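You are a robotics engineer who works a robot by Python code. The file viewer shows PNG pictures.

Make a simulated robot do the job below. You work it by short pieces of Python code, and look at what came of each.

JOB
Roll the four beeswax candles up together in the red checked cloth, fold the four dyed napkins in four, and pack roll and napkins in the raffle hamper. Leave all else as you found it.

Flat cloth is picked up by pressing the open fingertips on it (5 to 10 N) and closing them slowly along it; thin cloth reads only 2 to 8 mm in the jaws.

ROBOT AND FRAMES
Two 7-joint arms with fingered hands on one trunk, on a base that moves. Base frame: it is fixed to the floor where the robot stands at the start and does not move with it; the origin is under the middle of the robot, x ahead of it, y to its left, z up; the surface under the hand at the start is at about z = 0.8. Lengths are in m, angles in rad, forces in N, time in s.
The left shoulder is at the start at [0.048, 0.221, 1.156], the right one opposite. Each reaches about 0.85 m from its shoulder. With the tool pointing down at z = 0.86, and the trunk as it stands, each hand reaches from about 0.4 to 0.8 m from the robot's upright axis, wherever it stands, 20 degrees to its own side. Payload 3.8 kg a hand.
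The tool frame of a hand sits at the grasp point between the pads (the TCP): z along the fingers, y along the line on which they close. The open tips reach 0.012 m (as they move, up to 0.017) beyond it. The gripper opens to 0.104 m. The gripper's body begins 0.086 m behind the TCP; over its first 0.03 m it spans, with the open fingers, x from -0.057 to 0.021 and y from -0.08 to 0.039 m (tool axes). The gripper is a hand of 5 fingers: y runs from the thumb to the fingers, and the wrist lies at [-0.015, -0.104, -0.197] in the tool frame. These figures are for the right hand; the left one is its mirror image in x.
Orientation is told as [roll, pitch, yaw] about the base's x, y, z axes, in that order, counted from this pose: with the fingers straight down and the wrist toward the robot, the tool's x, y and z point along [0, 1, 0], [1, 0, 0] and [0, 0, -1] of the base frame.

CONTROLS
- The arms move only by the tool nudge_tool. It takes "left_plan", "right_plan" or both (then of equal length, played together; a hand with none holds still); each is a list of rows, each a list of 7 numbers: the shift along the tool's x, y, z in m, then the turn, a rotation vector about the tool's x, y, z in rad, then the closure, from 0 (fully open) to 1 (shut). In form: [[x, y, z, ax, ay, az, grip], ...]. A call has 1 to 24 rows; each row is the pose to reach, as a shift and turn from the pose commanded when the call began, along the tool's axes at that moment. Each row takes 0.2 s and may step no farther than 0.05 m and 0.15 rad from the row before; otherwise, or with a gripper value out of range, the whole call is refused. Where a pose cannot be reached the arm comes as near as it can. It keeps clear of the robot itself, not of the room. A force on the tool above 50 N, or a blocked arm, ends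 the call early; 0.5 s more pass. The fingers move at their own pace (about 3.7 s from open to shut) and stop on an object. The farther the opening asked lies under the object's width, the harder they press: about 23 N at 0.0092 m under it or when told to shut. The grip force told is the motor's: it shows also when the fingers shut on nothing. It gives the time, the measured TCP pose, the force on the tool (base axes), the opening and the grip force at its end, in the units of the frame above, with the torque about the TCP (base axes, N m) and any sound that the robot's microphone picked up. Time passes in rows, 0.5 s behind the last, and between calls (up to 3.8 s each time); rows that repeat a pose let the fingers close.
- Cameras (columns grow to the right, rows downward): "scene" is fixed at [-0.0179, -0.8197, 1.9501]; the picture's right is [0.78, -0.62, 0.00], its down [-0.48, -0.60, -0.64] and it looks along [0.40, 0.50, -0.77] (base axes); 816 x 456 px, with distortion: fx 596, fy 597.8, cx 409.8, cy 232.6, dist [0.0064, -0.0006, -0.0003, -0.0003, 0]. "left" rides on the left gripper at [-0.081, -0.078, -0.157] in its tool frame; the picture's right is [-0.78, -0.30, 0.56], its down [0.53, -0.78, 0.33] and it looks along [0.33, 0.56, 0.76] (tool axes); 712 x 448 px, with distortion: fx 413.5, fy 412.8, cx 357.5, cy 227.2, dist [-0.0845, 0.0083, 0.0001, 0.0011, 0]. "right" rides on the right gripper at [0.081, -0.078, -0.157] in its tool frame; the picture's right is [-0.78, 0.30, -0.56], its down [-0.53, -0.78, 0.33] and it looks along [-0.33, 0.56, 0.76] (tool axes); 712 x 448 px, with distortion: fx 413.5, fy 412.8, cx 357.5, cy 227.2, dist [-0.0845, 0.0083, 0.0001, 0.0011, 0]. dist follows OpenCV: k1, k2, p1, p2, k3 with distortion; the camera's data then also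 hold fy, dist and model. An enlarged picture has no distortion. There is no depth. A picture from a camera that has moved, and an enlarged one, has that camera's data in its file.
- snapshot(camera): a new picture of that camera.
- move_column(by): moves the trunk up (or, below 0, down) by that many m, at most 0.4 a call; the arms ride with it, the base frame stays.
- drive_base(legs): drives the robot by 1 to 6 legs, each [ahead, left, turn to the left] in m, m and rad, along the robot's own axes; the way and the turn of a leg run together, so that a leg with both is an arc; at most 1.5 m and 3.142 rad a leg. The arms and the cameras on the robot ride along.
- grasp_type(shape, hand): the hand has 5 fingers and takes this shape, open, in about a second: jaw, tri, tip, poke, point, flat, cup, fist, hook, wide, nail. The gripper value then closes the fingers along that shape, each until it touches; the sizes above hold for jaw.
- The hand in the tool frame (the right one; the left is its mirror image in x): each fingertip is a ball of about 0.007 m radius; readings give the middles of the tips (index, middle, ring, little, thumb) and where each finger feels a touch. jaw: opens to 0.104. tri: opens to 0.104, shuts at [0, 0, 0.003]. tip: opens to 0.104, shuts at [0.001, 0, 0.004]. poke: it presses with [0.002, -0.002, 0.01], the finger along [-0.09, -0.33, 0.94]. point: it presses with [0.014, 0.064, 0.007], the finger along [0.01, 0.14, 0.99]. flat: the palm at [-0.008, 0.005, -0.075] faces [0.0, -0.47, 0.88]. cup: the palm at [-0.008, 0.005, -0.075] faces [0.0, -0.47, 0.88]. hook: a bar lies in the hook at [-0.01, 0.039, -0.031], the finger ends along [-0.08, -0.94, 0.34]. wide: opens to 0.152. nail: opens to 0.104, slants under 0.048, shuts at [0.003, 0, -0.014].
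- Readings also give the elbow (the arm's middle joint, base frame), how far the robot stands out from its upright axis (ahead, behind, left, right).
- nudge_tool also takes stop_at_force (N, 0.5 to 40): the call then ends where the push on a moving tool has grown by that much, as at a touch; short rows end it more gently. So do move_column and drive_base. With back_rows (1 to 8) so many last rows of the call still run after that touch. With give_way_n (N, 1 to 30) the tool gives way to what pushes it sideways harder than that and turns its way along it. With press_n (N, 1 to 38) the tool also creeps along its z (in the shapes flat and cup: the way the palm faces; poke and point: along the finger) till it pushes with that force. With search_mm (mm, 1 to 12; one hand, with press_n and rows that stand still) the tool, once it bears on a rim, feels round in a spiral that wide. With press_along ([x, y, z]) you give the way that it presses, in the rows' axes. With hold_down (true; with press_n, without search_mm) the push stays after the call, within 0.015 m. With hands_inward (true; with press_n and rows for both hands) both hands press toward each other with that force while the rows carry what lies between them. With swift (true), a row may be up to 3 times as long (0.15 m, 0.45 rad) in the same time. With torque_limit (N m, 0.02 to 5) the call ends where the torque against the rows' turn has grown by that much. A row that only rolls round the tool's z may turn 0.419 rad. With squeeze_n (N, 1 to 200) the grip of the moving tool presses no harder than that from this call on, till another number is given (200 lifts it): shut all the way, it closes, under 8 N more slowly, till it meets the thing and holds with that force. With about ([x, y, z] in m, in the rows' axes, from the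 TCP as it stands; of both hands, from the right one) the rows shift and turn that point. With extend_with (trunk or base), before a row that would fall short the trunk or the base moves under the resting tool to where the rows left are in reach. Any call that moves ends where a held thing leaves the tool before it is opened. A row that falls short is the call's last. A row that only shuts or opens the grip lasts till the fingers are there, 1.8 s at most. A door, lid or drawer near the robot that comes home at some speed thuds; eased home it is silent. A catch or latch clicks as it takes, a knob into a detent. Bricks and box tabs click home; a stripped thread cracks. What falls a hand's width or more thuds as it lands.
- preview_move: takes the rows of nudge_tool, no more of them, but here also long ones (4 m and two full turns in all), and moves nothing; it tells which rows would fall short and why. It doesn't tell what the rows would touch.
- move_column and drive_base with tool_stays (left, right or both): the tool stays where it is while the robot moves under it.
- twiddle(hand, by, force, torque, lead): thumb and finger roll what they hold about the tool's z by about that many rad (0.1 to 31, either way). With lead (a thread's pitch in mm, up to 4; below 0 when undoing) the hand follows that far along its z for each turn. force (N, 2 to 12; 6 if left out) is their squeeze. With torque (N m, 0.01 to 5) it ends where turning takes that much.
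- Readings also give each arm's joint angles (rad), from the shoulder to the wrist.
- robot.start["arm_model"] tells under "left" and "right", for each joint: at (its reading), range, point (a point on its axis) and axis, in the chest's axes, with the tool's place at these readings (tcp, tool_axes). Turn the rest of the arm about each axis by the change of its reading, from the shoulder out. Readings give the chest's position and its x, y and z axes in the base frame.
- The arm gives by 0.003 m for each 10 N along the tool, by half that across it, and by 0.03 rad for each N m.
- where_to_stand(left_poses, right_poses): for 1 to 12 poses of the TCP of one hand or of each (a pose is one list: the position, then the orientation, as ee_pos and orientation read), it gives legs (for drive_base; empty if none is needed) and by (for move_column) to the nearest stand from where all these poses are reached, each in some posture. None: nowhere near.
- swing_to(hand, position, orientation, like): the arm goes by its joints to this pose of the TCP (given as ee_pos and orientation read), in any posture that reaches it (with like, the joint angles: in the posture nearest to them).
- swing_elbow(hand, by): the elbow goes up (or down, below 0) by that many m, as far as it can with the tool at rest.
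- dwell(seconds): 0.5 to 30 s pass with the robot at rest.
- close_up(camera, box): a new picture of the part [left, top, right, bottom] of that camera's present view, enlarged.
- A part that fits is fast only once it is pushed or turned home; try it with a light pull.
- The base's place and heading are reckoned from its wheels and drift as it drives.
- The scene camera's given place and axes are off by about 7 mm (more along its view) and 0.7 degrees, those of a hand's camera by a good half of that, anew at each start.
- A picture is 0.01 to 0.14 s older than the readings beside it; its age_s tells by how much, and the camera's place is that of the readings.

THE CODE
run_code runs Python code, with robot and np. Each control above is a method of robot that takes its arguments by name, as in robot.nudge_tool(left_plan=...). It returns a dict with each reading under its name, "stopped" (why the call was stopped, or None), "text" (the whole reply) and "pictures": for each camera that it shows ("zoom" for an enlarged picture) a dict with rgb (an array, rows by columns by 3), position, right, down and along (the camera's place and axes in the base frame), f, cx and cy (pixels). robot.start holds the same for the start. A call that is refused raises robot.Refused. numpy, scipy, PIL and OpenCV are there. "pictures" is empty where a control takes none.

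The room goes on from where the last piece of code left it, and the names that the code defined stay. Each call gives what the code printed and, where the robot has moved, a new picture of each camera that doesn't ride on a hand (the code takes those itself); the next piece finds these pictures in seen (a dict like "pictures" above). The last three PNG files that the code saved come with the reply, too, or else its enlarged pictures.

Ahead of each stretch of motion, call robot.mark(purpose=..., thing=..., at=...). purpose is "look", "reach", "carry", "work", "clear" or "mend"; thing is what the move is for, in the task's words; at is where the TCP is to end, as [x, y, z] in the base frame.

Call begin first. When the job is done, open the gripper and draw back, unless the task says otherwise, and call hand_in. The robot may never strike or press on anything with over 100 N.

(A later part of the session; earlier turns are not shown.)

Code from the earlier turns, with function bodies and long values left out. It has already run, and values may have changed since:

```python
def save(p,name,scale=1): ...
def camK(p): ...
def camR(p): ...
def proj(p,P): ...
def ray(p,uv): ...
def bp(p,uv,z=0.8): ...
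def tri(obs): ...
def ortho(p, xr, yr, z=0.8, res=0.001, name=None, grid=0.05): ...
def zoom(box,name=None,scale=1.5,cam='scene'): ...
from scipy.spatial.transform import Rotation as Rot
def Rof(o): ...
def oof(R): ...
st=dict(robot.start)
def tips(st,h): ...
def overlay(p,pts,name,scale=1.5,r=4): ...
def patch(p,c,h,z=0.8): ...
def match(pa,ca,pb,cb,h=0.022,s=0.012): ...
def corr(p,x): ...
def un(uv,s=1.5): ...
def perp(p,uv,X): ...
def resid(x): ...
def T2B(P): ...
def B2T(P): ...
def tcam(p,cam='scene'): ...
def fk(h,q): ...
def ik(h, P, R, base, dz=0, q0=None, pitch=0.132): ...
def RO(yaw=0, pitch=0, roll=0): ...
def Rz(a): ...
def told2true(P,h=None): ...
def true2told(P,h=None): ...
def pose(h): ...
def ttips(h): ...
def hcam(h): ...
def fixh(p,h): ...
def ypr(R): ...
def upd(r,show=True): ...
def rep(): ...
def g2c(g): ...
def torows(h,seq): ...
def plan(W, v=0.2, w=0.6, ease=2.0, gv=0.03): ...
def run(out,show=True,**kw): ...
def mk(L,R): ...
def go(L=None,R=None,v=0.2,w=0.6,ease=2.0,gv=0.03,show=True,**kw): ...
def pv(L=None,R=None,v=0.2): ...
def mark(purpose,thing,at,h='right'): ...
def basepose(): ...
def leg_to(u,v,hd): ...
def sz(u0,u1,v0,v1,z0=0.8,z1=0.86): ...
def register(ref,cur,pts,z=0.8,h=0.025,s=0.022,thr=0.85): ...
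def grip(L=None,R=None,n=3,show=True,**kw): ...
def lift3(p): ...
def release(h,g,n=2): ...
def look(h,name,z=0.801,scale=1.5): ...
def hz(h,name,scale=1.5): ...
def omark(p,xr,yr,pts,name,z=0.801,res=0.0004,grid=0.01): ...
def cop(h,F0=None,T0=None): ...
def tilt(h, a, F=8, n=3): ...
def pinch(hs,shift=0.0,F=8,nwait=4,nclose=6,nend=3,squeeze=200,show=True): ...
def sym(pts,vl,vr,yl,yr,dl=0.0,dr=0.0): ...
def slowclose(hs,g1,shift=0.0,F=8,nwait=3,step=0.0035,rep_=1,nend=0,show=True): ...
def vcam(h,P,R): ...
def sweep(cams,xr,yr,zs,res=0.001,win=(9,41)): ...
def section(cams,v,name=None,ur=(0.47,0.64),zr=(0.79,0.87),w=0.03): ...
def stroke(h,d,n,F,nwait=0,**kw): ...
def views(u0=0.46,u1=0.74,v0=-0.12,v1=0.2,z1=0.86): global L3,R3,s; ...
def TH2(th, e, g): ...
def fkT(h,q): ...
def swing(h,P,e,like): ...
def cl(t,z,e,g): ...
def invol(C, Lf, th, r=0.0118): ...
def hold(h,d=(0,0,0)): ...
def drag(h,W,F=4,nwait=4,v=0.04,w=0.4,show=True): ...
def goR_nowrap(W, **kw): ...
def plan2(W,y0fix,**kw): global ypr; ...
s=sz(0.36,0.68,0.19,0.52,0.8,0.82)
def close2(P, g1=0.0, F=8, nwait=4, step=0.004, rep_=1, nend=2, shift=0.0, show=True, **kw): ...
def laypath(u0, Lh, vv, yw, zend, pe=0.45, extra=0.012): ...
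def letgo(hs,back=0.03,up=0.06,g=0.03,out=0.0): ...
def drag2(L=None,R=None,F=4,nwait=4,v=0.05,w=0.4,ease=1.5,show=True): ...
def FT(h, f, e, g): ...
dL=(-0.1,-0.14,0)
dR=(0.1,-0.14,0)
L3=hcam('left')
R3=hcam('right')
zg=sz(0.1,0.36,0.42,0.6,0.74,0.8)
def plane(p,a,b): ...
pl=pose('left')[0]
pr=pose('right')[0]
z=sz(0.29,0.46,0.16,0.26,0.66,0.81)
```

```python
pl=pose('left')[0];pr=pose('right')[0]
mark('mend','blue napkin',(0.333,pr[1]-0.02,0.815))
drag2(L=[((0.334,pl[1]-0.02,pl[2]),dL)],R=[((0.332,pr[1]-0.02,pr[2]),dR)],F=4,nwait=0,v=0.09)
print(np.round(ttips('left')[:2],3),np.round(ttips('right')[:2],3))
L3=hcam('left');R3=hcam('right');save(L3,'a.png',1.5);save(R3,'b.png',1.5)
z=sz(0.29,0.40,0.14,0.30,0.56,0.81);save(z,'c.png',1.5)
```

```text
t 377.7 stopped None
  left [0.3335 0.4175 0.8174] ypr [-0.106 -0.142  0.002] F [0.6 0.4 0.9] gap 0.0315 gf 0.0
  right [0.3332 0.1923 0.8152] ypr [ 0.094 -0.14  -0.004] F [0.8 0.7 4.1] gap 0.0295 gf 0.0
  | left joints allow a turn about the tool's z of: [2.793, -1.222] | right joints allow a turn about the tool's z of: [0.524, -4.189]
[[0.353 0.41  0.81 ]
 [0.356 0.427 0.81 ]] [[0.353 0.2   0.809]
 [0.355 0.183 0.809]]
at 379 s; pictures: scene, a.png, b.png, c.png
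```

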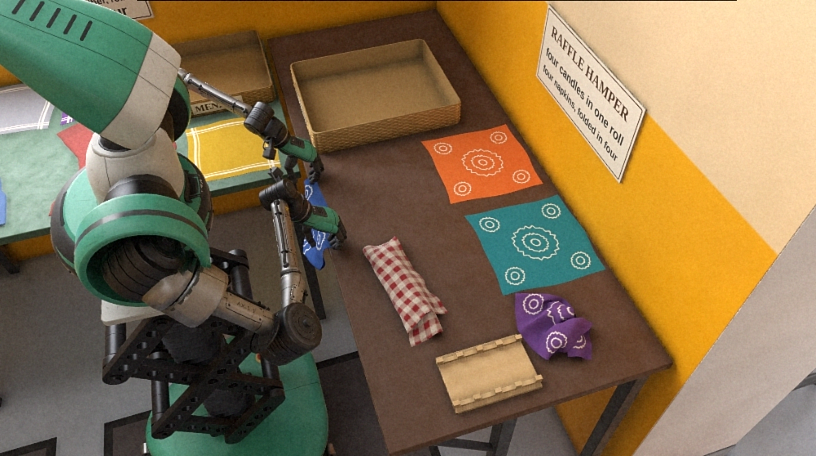

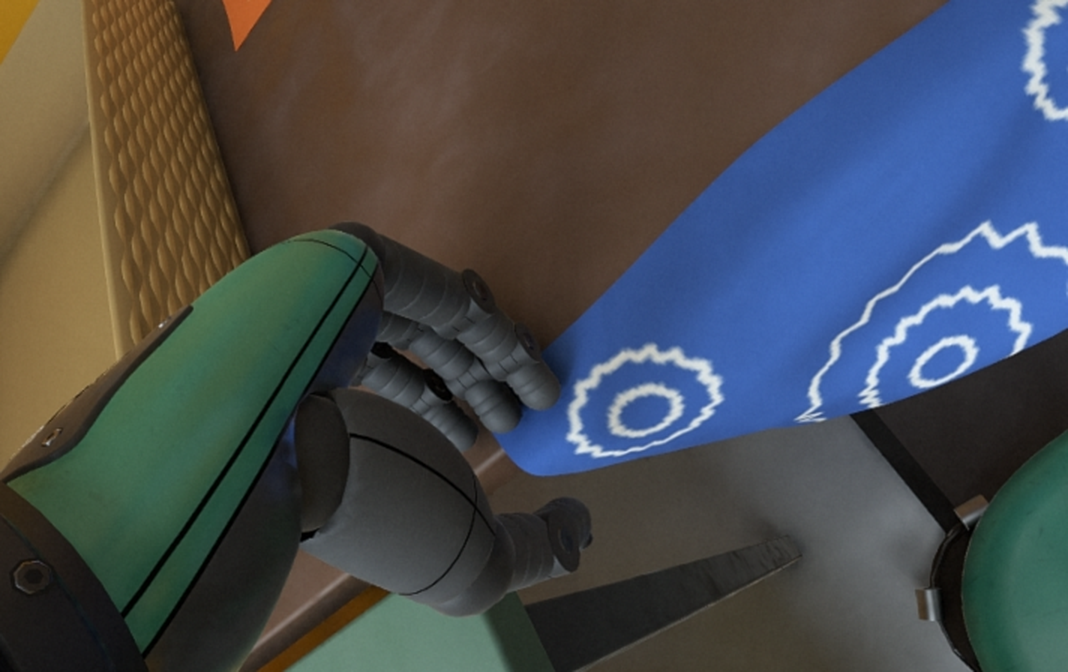

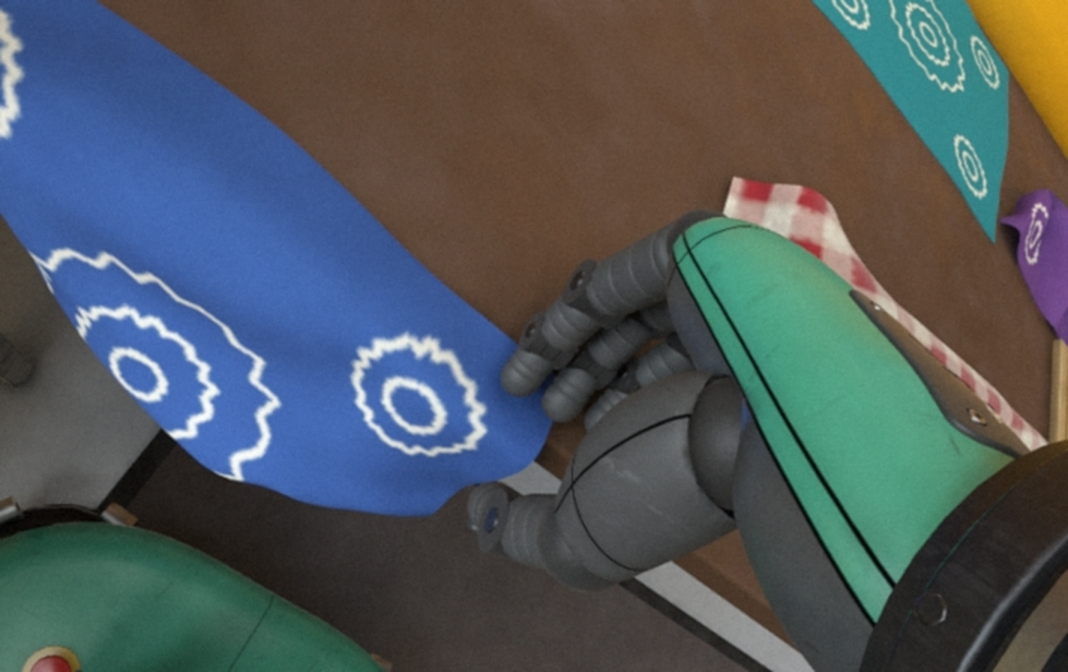

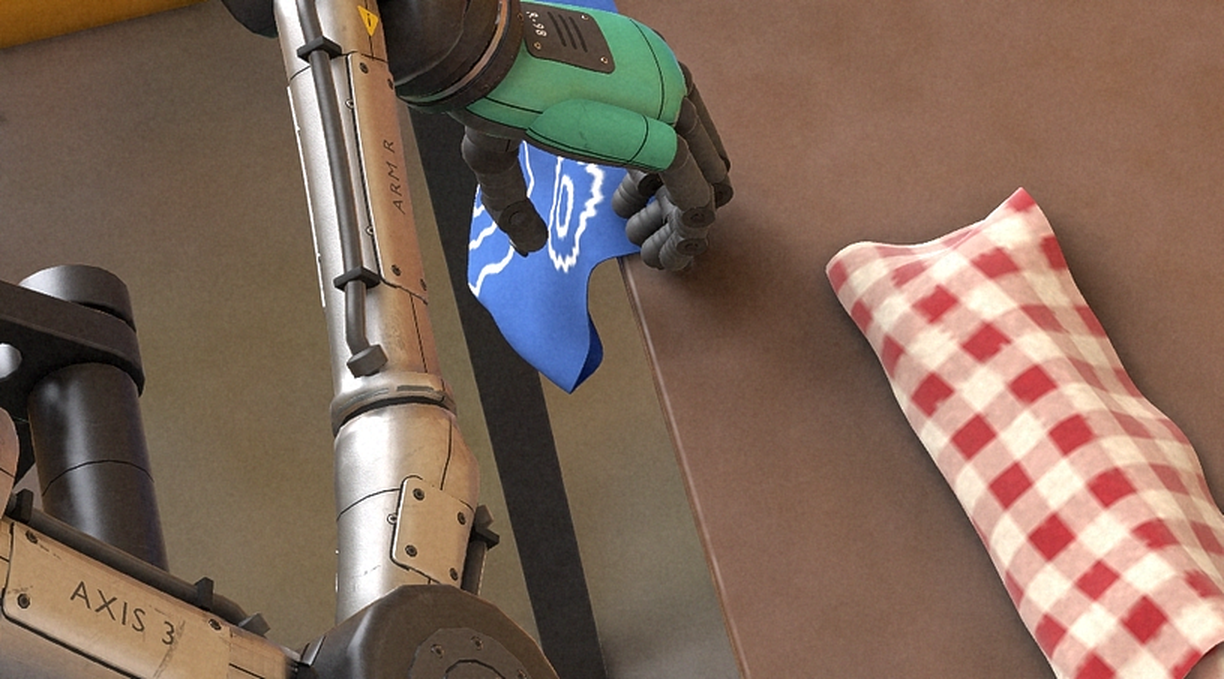

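```python
pl=pose('left')[0];pr=pose('right')[0]
drag2(L=[((0.375,pl[1]-0.004,pl[2]),dL),((0.335,pl[1]-0.008,pl[2]),dL)],R=[((0.375,pr[1]-0.004,pr[2]),dR),((0.333,pr[1]-0.008,pr[2]),dR)],F=5,nwait=2,v=0.08)
L3=hcam('left');R3=hcam('right');save(L3,'a.png',1.5);save(R3,'b.png',1.5)
z=sz(0.29,0.40,0.14,0.30,0.56,0.81);save(z,'c.png',1.5)
```

```text
t 385.1 stopped None
  left [0.3363 0.4096 0.8173] ypr [-0.097 -0.136 -0.005] F [ 1.4 -0.1  3.6] gap 0.031 gf 0.1
  right [0.333  0.1845 0.8152] ypr [ 0.101 -0.141  0.   ] F [0.7 0.4 3. ] gap 0.031 gf 0.1
  | left joints allow a turn about the tool's z of: [2.618, -1.222] | right joints allow a turn about the tool's z of: [0.524, -4.189]
at 386 s; pictures: scene, a.png, b.png, c.png
```

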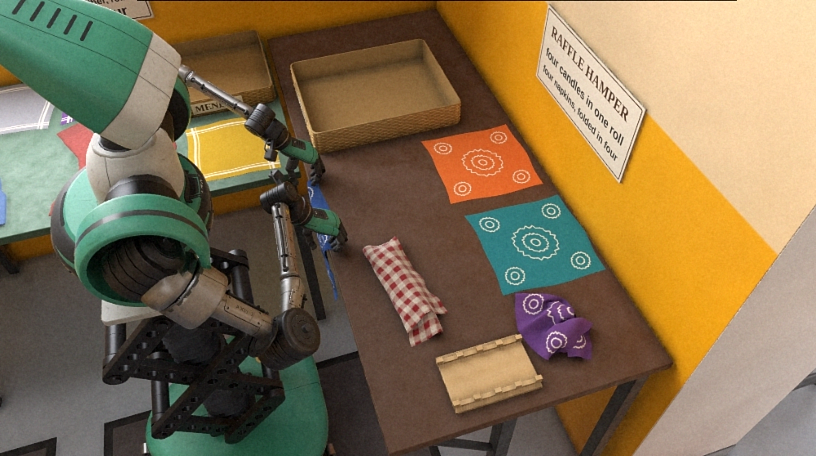

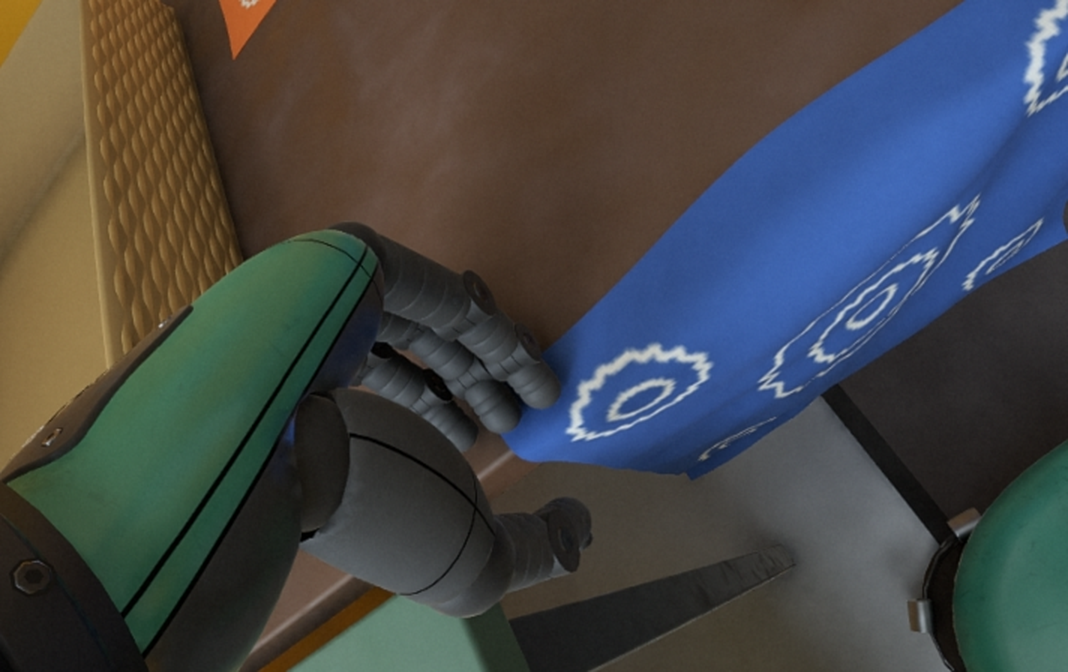

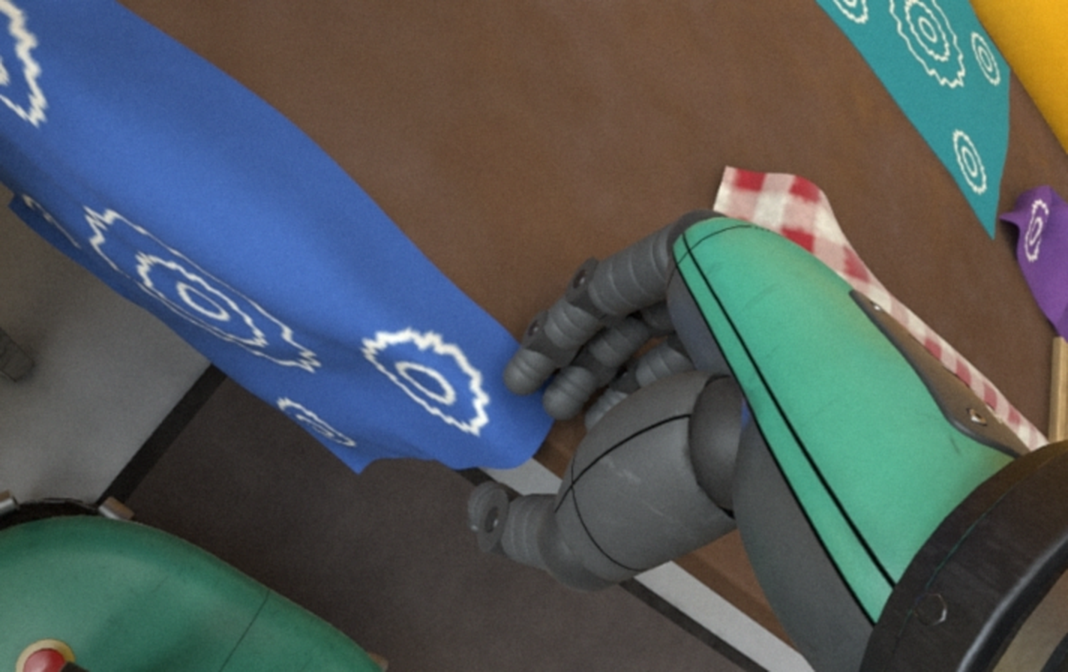

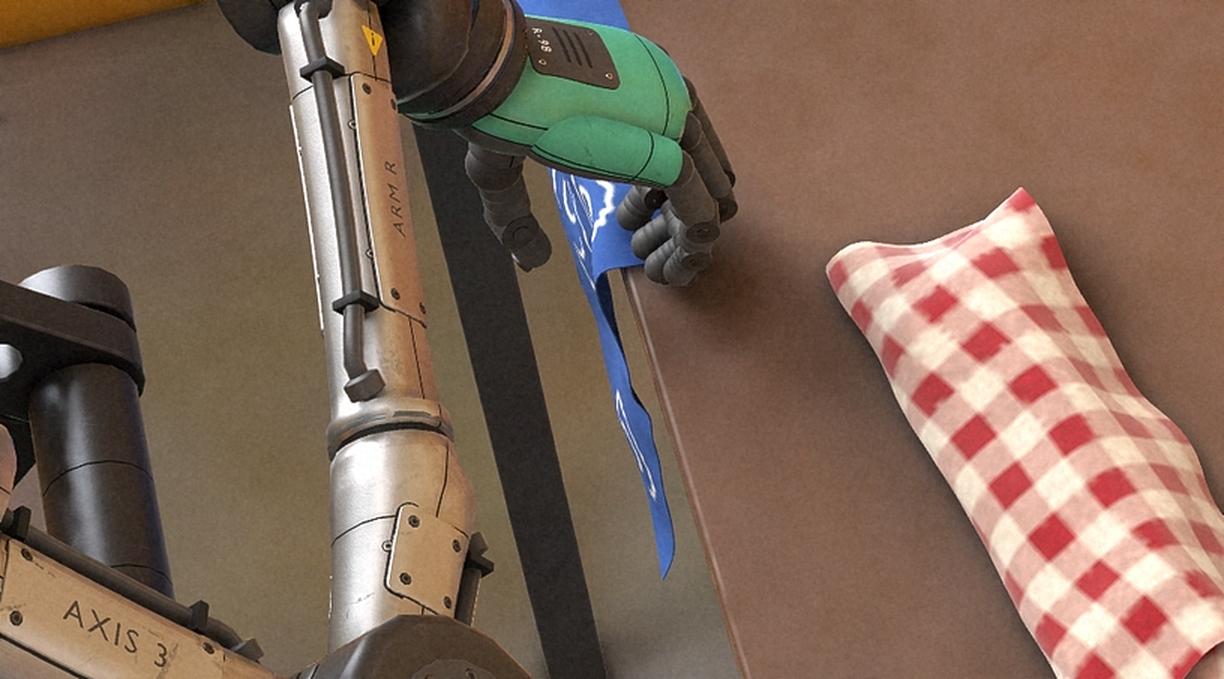

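```python
pl=pose('left')[0];pr=pose('right')[0]
mark('mend','blue napkin',(0.543,0.2125,0.815))
drag2(L=[((0.39,0.436,pl[2]),dL),((0.546,0.439,pl[2]),dL)],R=[((0.387,0.211,pr[2]),dR),((0.543,0.2125,pr[2]),dR)],F=4.5,nwait=1,v=0.07)
views(0.28,0.62,0.15,0.5,0.82)
ortho(s,(0.28,0.62),(0.14,0.52),z=0.802,res=0.0005,name='d.png',grid=0.02)
```

```text
t 389.6 stopped None
  left [0.5453 0.4381 0.8193] ypr [-0.101 -0.143 -0.002] F [-0.5  0.5  4.3] gap 0.0305 gf 0.0
  right [0.5412 0.2122 0.8141] ypr [ 0.104 -0.145 -0.002] F [-1.6  0.3  4.2] gap 0.0297 gf 0.1
  | left joints allow a turn about the tool's z of: [1.396, -2.269] | right joints allow a turn about the tool's z of: [0.698, -1.396]
at 390 s; pictures: scene, b.png, c.png, d.png
```

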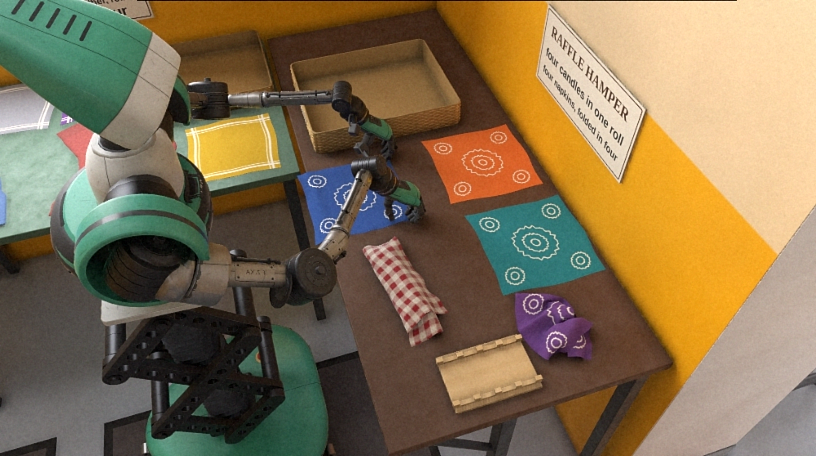

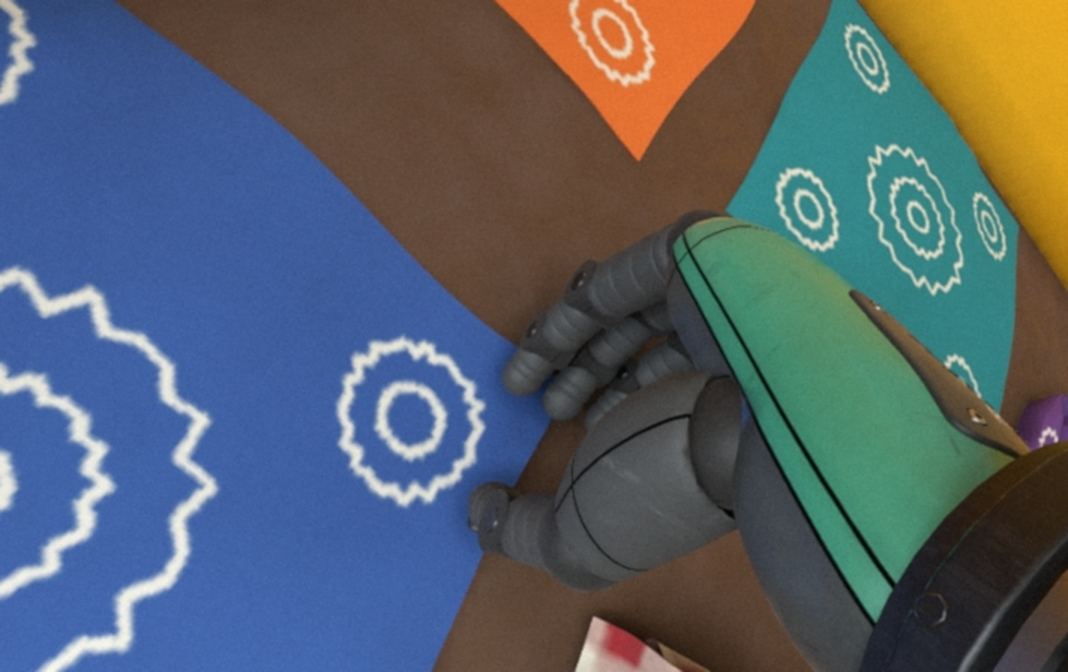

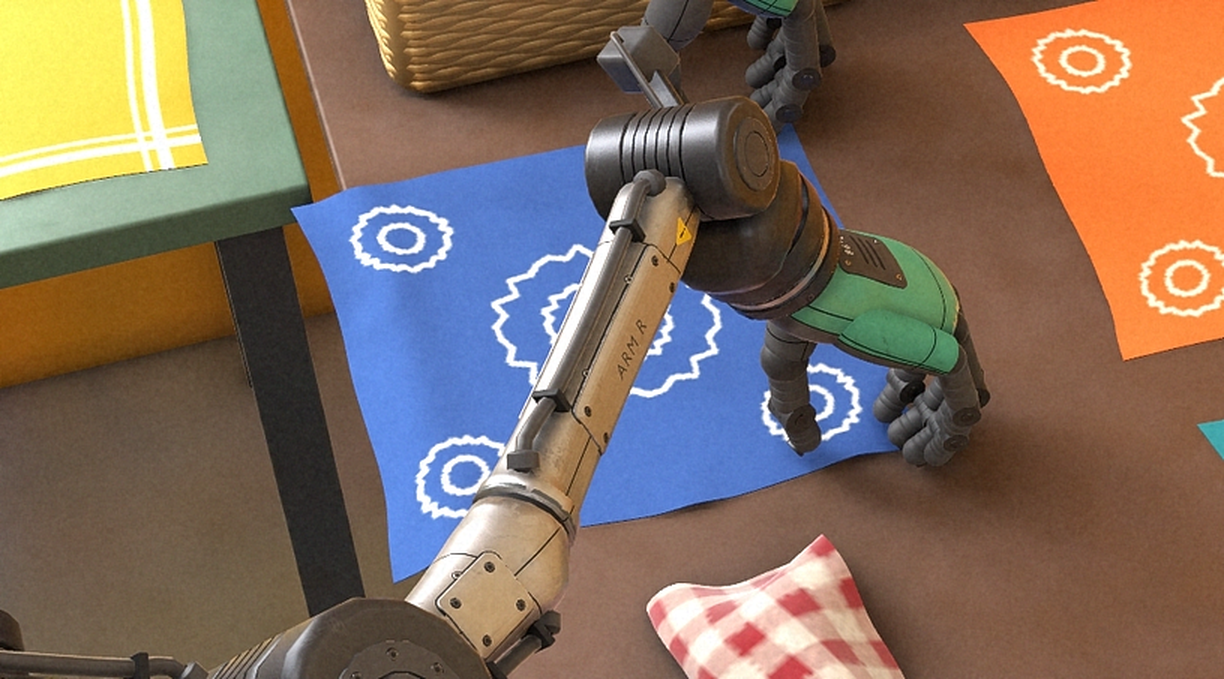

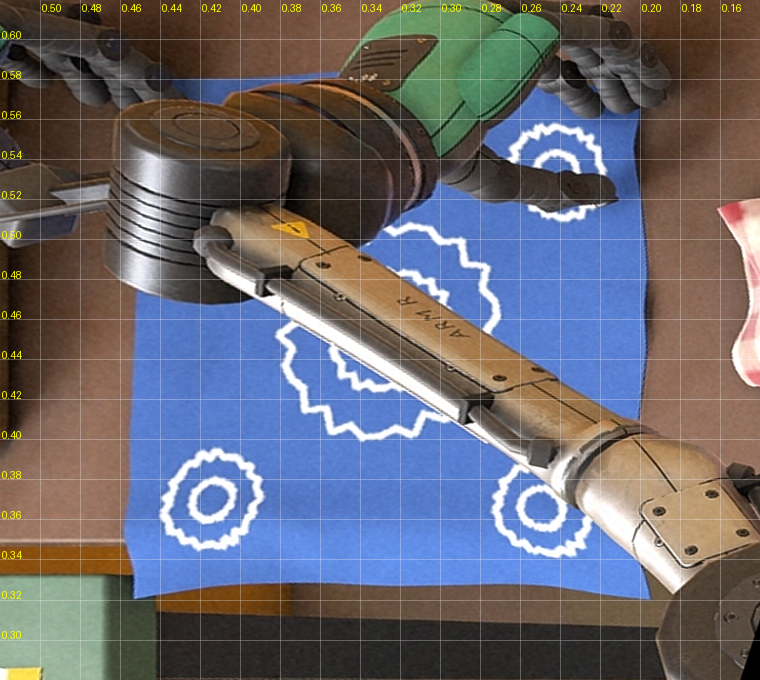

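```python
def eG(h,a=0.15): return ((-a if h=='left' else a),0.75,0)
UT={'left':0.335,'right':0.333};ZT={'left':0.0015,'right':0.0}
def edge_pre(h,v,a=0.15,g=0.052,zl=0.770):
    e=eG(h,a)
    return [(TH2((0.303,v,0.812),(e[0],0.68,0),g),(e[0],0.68,0),g),(TH2((0.298,v,zl+0.013),e,g),e,g),(TH2((0.304,v,zl),e,g),e,g)]
def edge_under(h,v,a=0.15,g=0.052,zl=0.770):
    e=eG(h,a);u=UT[h]
    return [(TH2((u-0.004,v,zl+0.001),e,g),e,g),(TH2((u,v,0.794),e,0.05),e,0.05)]
def edge_close(h,v,a=0.15):
    e=eG(h,a);t=(UT[h],v);z=ZT[h]
    return [cl(t,0.798+z,e,0.048),cl(t,0.803+z,e,0.035),cl(t,0.805+z,e,0.018),cl(t,0.806+z,e,0.0)]
vL,vR=0.424,0.226
pl=pose('left')[0];pr=pose('right')[0]
WL=[(pl+[0,0,0.02],dL,0.035),((0.44,0.432,0.865),(-0.13,0.25),0.048)]+edge_pre('left',vL)
WR=[(pr+[0,0,0.02],dR,0.035),((0.44,0.222,0.865),(0.13,0.25),0.048)]+edge_pre('right',vR)
pv(WL,WR)
mark('reach','blue napkin',WR[-1][0])
go(WL,WR,v=[0.08,0.2,0.18,0.1,0.06])
print(np.round(st['left_joint angles'],2),np.round(st['right_joint angles'],2))
views(0.28,0.62,0.15,0.5,0.82)
```

```text
11 rows; every row is in reach
left fingertips at the last pose, as now bent (base frame): [[0.469, 0.269, 0.805], [0.477, 0.284, 0.805], [0.483, 0.299, 0.809], [0.485, 0.316, 0.819], [0.443, 0.292, 0.775]]
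right fingertips at the last pose, as now bent (base frame): [[0.407, 0.104, 0.802], [0.404, 0.088, 0.802], [0.398, 0.072, 0.805], [0.389, 0.059, 0.816], [0.373, 0.105, 0.772]]
t 393.5 stopped None
  left [0.3271 0.4207 0.7933] ypr [-0.155  0.748  0.008] F [0.7 0.6 0.8] gap 0.0505 gf 0.1
  right [0.3254 0.23   0.7974] ypr [0.143 0.751 0.   ] F [-0.4  0.2 -0.6] gap 0.0508 gf 0.0
  | right hand out of reach, approached as far as the arm can: row 14 (row 14: the arm would meet the robot's body; short by 0.005 m and 0.0 rad) | left joints allow a turn about the tool's z of: [4.014, -0.698] | right joints allow a turn about the tool's z of: [0.0, -2.618]
[-0.86  0.36  0.22  2.03 -0.15  0.31  0.52] [ 0.59  0.18 -1.85  1.69 -0.94 -1.61  1.77]
at 393 s; pictures: scene, a.png, b.png, c.png
```

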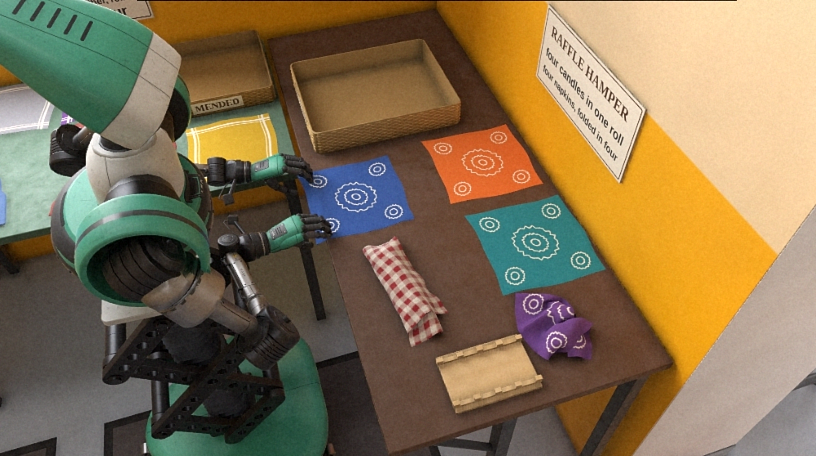

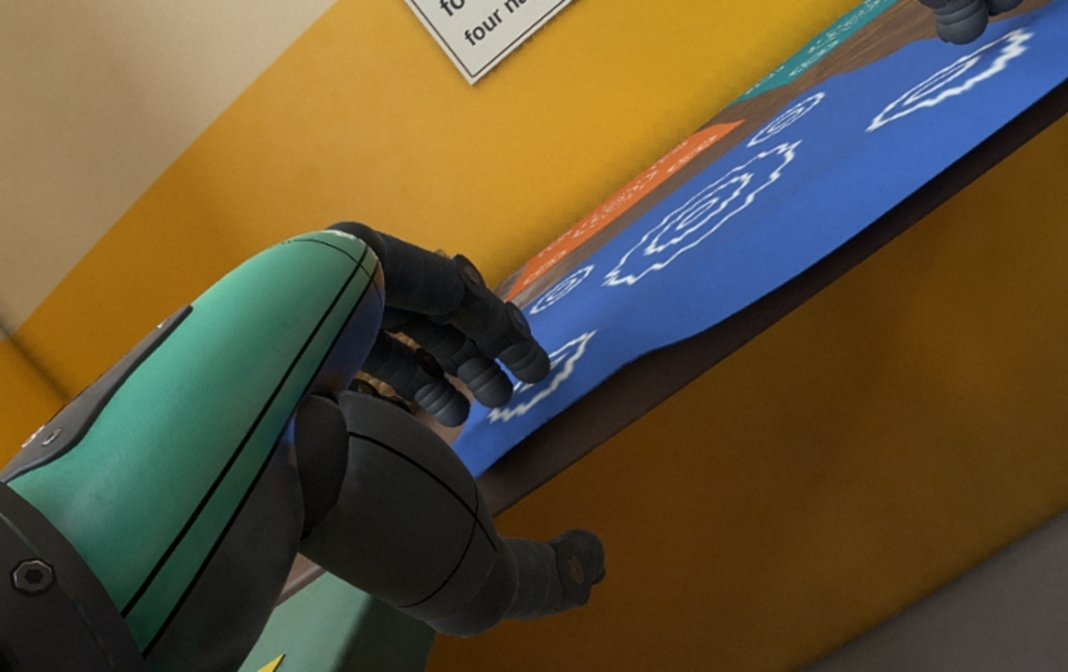

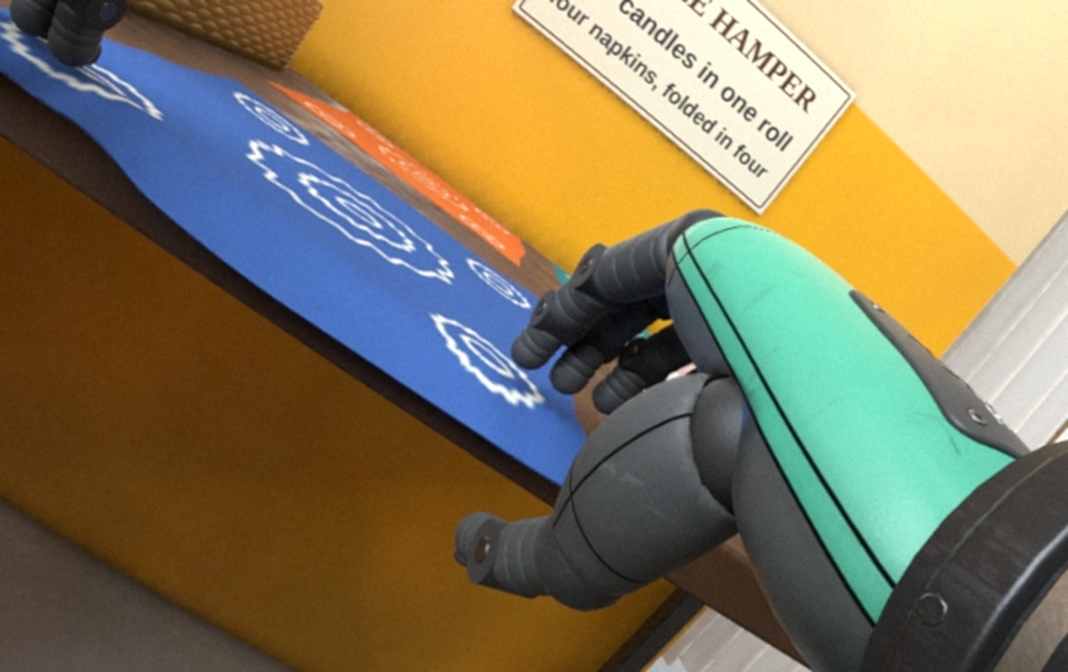

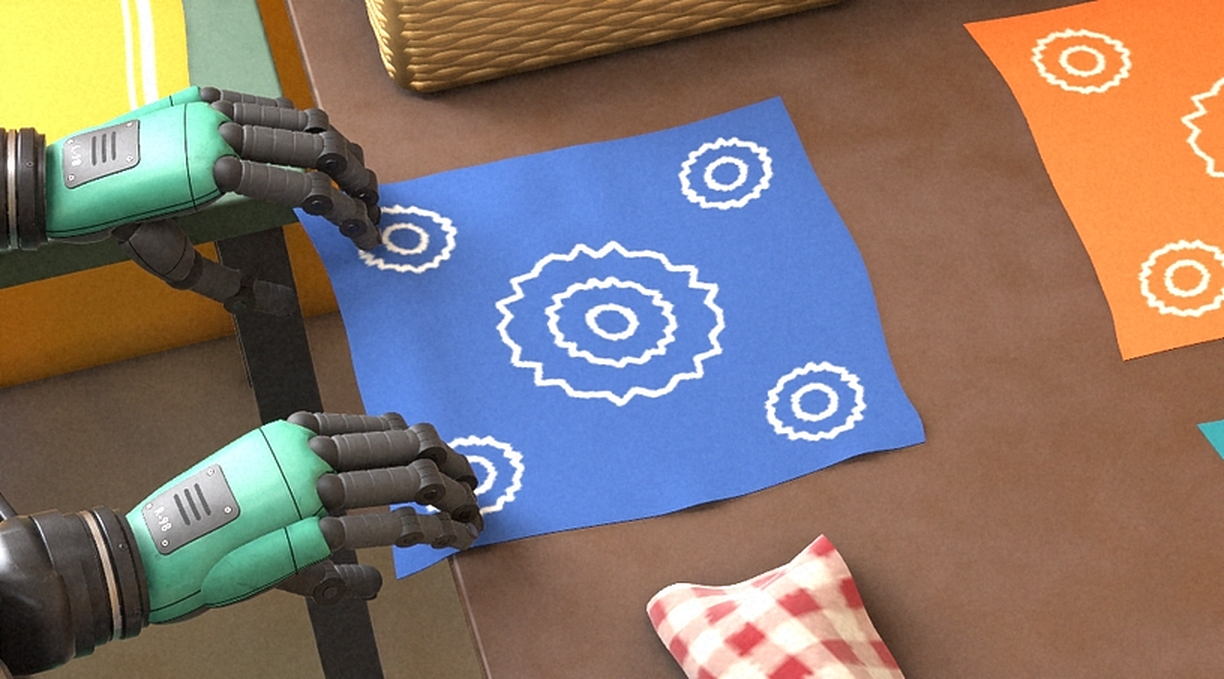

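```python
for h in('left','right'):
    P,R,pts=fkT(h,np.array(st[h+'_joint angles']));print(h,np.round(told2true(st[h+'_elbow']),3),np.round(pts[5],3),np.round(pts[0],3))
ortho(s,(0.28,0.62),(0.14,0.52),z=0.802,res=0.0005,name='a.png',grid=0.02)
def rotv(e,phi):
    return tuple(ypr(Rot.from_euler('y',-phi).as_matrix()@RO(*np.r_[e,0,0][:3])))
def foldpath(h,v,up,a=0.15,u0=0.340,z0=0.812,v1=None,n=7):
    # pinch point from u0 to up; returns waypoints up to a pause just before the end
    D=up-u0;v1=v if v1 is None else v1
    fr=[0.11,0.31,0.5,0.7,0.87,0.965,1.0];hz_=[0.032,0.078,0.099,0.083,0.05,0.028,0.014];ph=[0.12,0.42,0.72,1.0,1.2,1.25,1.25]
    W=[]
    for f,z,p in zip(fr,hz_,ph):
        e=rotv(eG(h,a),-p);zz=z0+0.014+(z-0.014)*D/0.208+ZT[h]
        W.append((np.array([u0+f*D,v+(v1-v)*f,zz])-RO(*e)@[0,0,0.003],e,0.0))
    return W[:n]
print(np.round([np.r_[w[0],w[1]] for w in foldpath('left',vL,0.548)],3))
pv(edge_under('left',vL)+edge_close('left',vL)+foldpath('left',vL,0.548),edge_under('right',vR)+edge_close('right',vR)+foldpath('right',vR,0.548),0.1)
```

```text
left [-0.162  0.449  1.027] [0.121 0.467 0.862] [0.038 0.269 1.209]
right [ 0.174 -0.128  0.95 ] [0.119 0.185 0.865] [ 0.04  -0.032  1.212]
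[[ 0.361  0.424  0.848 -0.136  0.631 -0.022]
 [ 0.404  0.424  0.894 -0.116  0.334 -0.065]
 [ 0.444  0.424  0.915 -0.11   0.035 -0.099]
 [ 0.486  0.424  0.899 -0.113 -0.243 -0.13 ]
 [ 0.522  0.424  0.866 -0.121 -0.442 -0.155]
 [ 0.542  0.424  0.844 -0.124 -0.491 -0.162]
 [ 0.549  0.424  0.83  -0.124 -0.491 -0.162]]
27 rows; every row is in reach
left fingertips at the last pose, as now bent (base frame): [[0.686, 0.193, 0.812], [0.694, 0.208, 0.809], [0.702, 0.222, 0.81], [0.715, 0.235, 0.817], [0.638, 0.224, 0.843]]
right fingertips at the last pose, as now bent (base frame): [[0.623, 0.023, 0.807], [0.618, 0.007, 0.804], [0.615, -0.01, 0.805], [0.617, -0.027, 0.813], [0.565, 0.03, 0.838]]
at 393 s; pictures: scene, a.png
```

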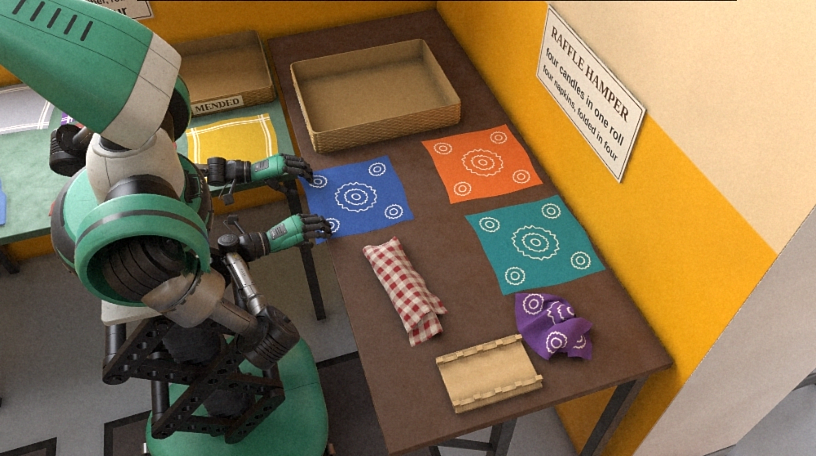

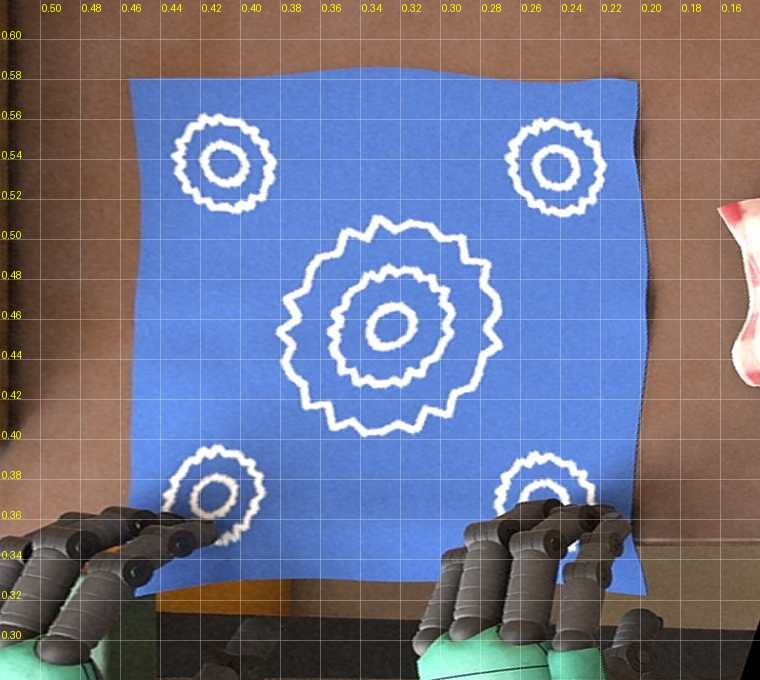

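```python
go(edge_under('left',vL)+edge_close('left',vL),edge_under('right',vR)+edge_close('right',vR),v=0.06,gv=0.024,squeeze_n=200,show=False)
grip(L=0,R=0,n=1)
hz('left','a.png');hz('right','b.png');s=sz(0.28,0.62,0.15,0.5,0.8,0.82);ortho(s,(0.28,0.62),(0.14,0.52),z=0.802,res=0.0005,name='c.png',grid=0.02)
```

```text
t 398.1 stopped None
  left [0.338  0.4235 0.8151] ypr [-0.148  0.747 -0.004] F [ 0.8 -0.2  0.9] gap 0.0 gf 23.5
  right [0.3365 0.2273 0.8133] ypr [ 0.154  0.749 -0.   ] F [-0.1  1.2 -0.7] gap 0.0 gf 23.1
  | left_mean force: [0.69, -0.42, 1.06] | right_mean force: [0.26, 1.54, -0.62] | left joints allow a turn about the tool's z of: [4.189, -0.698] | right joints allow a turn about the tool's z of: [1.396, -2.618]
at 398 s; pictures: scene, a.png, b.png, c.png
```

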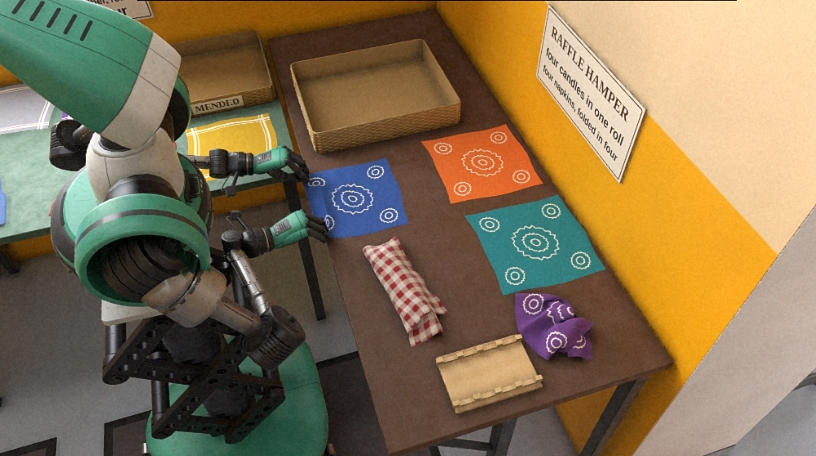

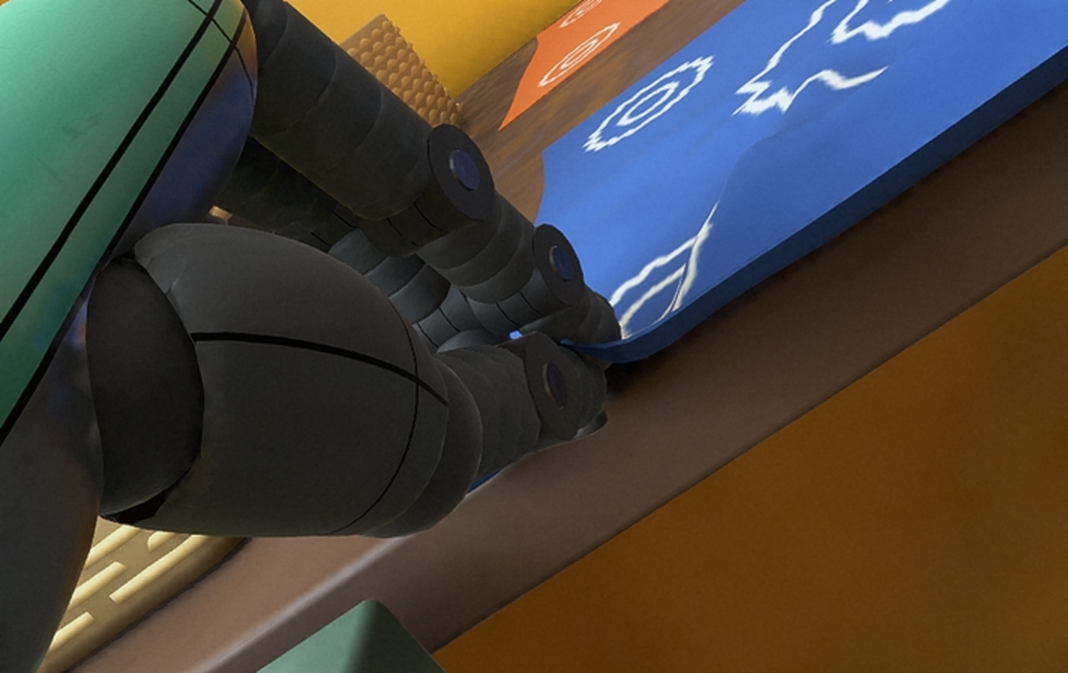

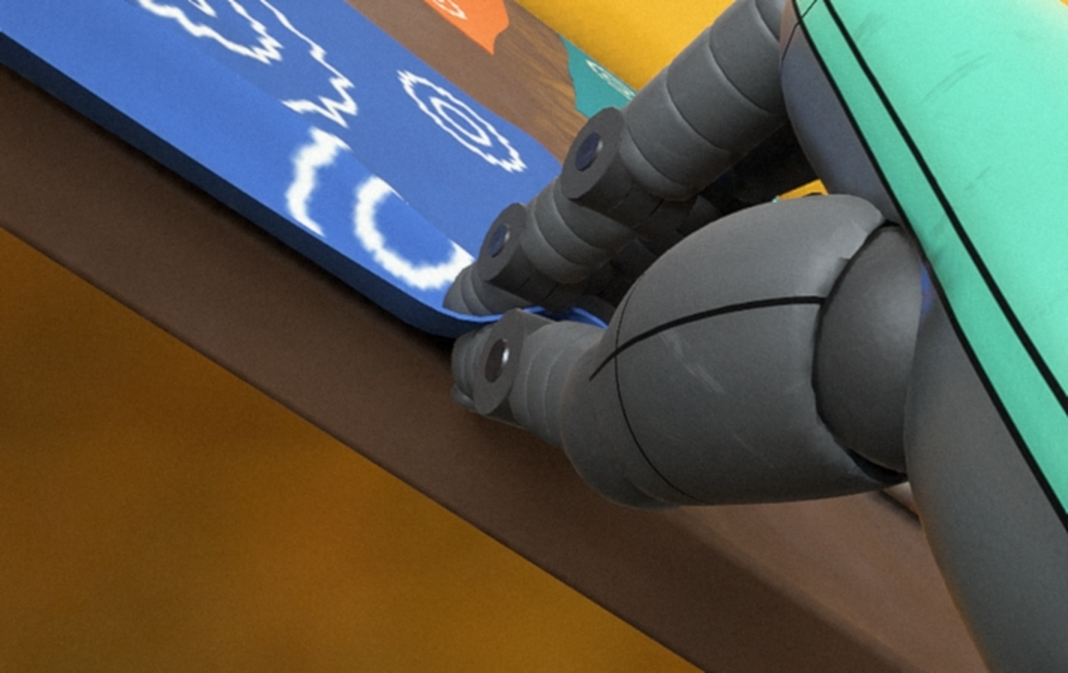

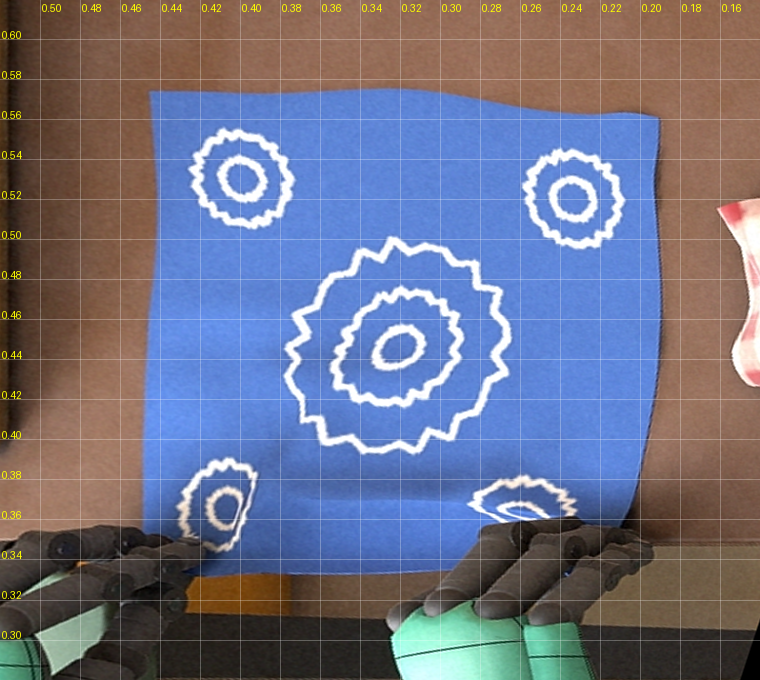

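```python
mark('work','blue napkin',(0.536,0.219,0.83))
go(foldpath('left',vL-0.001,0.547,v1=0.414,n=6),foldpath('right',vR+0.001,0.536,v1=0.219,n=6),v=0.1,w=0.55)
views(0.4,0.62,0.15,0.5,0.85)
ortho(L3,(0.42,0.62),(0.16,0.50),z=0.802,res=0.0004,name='a.png',grid=0.02)
ortho(R3,(0.42,0.62),(0.16,0.50),z=0.802,res=0.0004,name='b.png',grid=0.02)
```

```text
t 401.8 stopped None
  left [0.5402 0.4149 0.845 ] ypr [-0.124 -0.482 -0.16 ] F [ 0.3 -1.8  0.9] gap 0.0 gf 23.2
  right [0.5308 0.2192 0.8417] ypr [ 0.131 -0.489  0.169] F [-0.3  2.7 -0.4] gap 0.0 gf 23.0
  | left joints allow a turn about the tool's z of: [0.0, -0.175] | right joints allow a turn about the tool's z of: [0.524, -1.047]
at 402 s; pictures: scene, c.png, a.png, b.png
```

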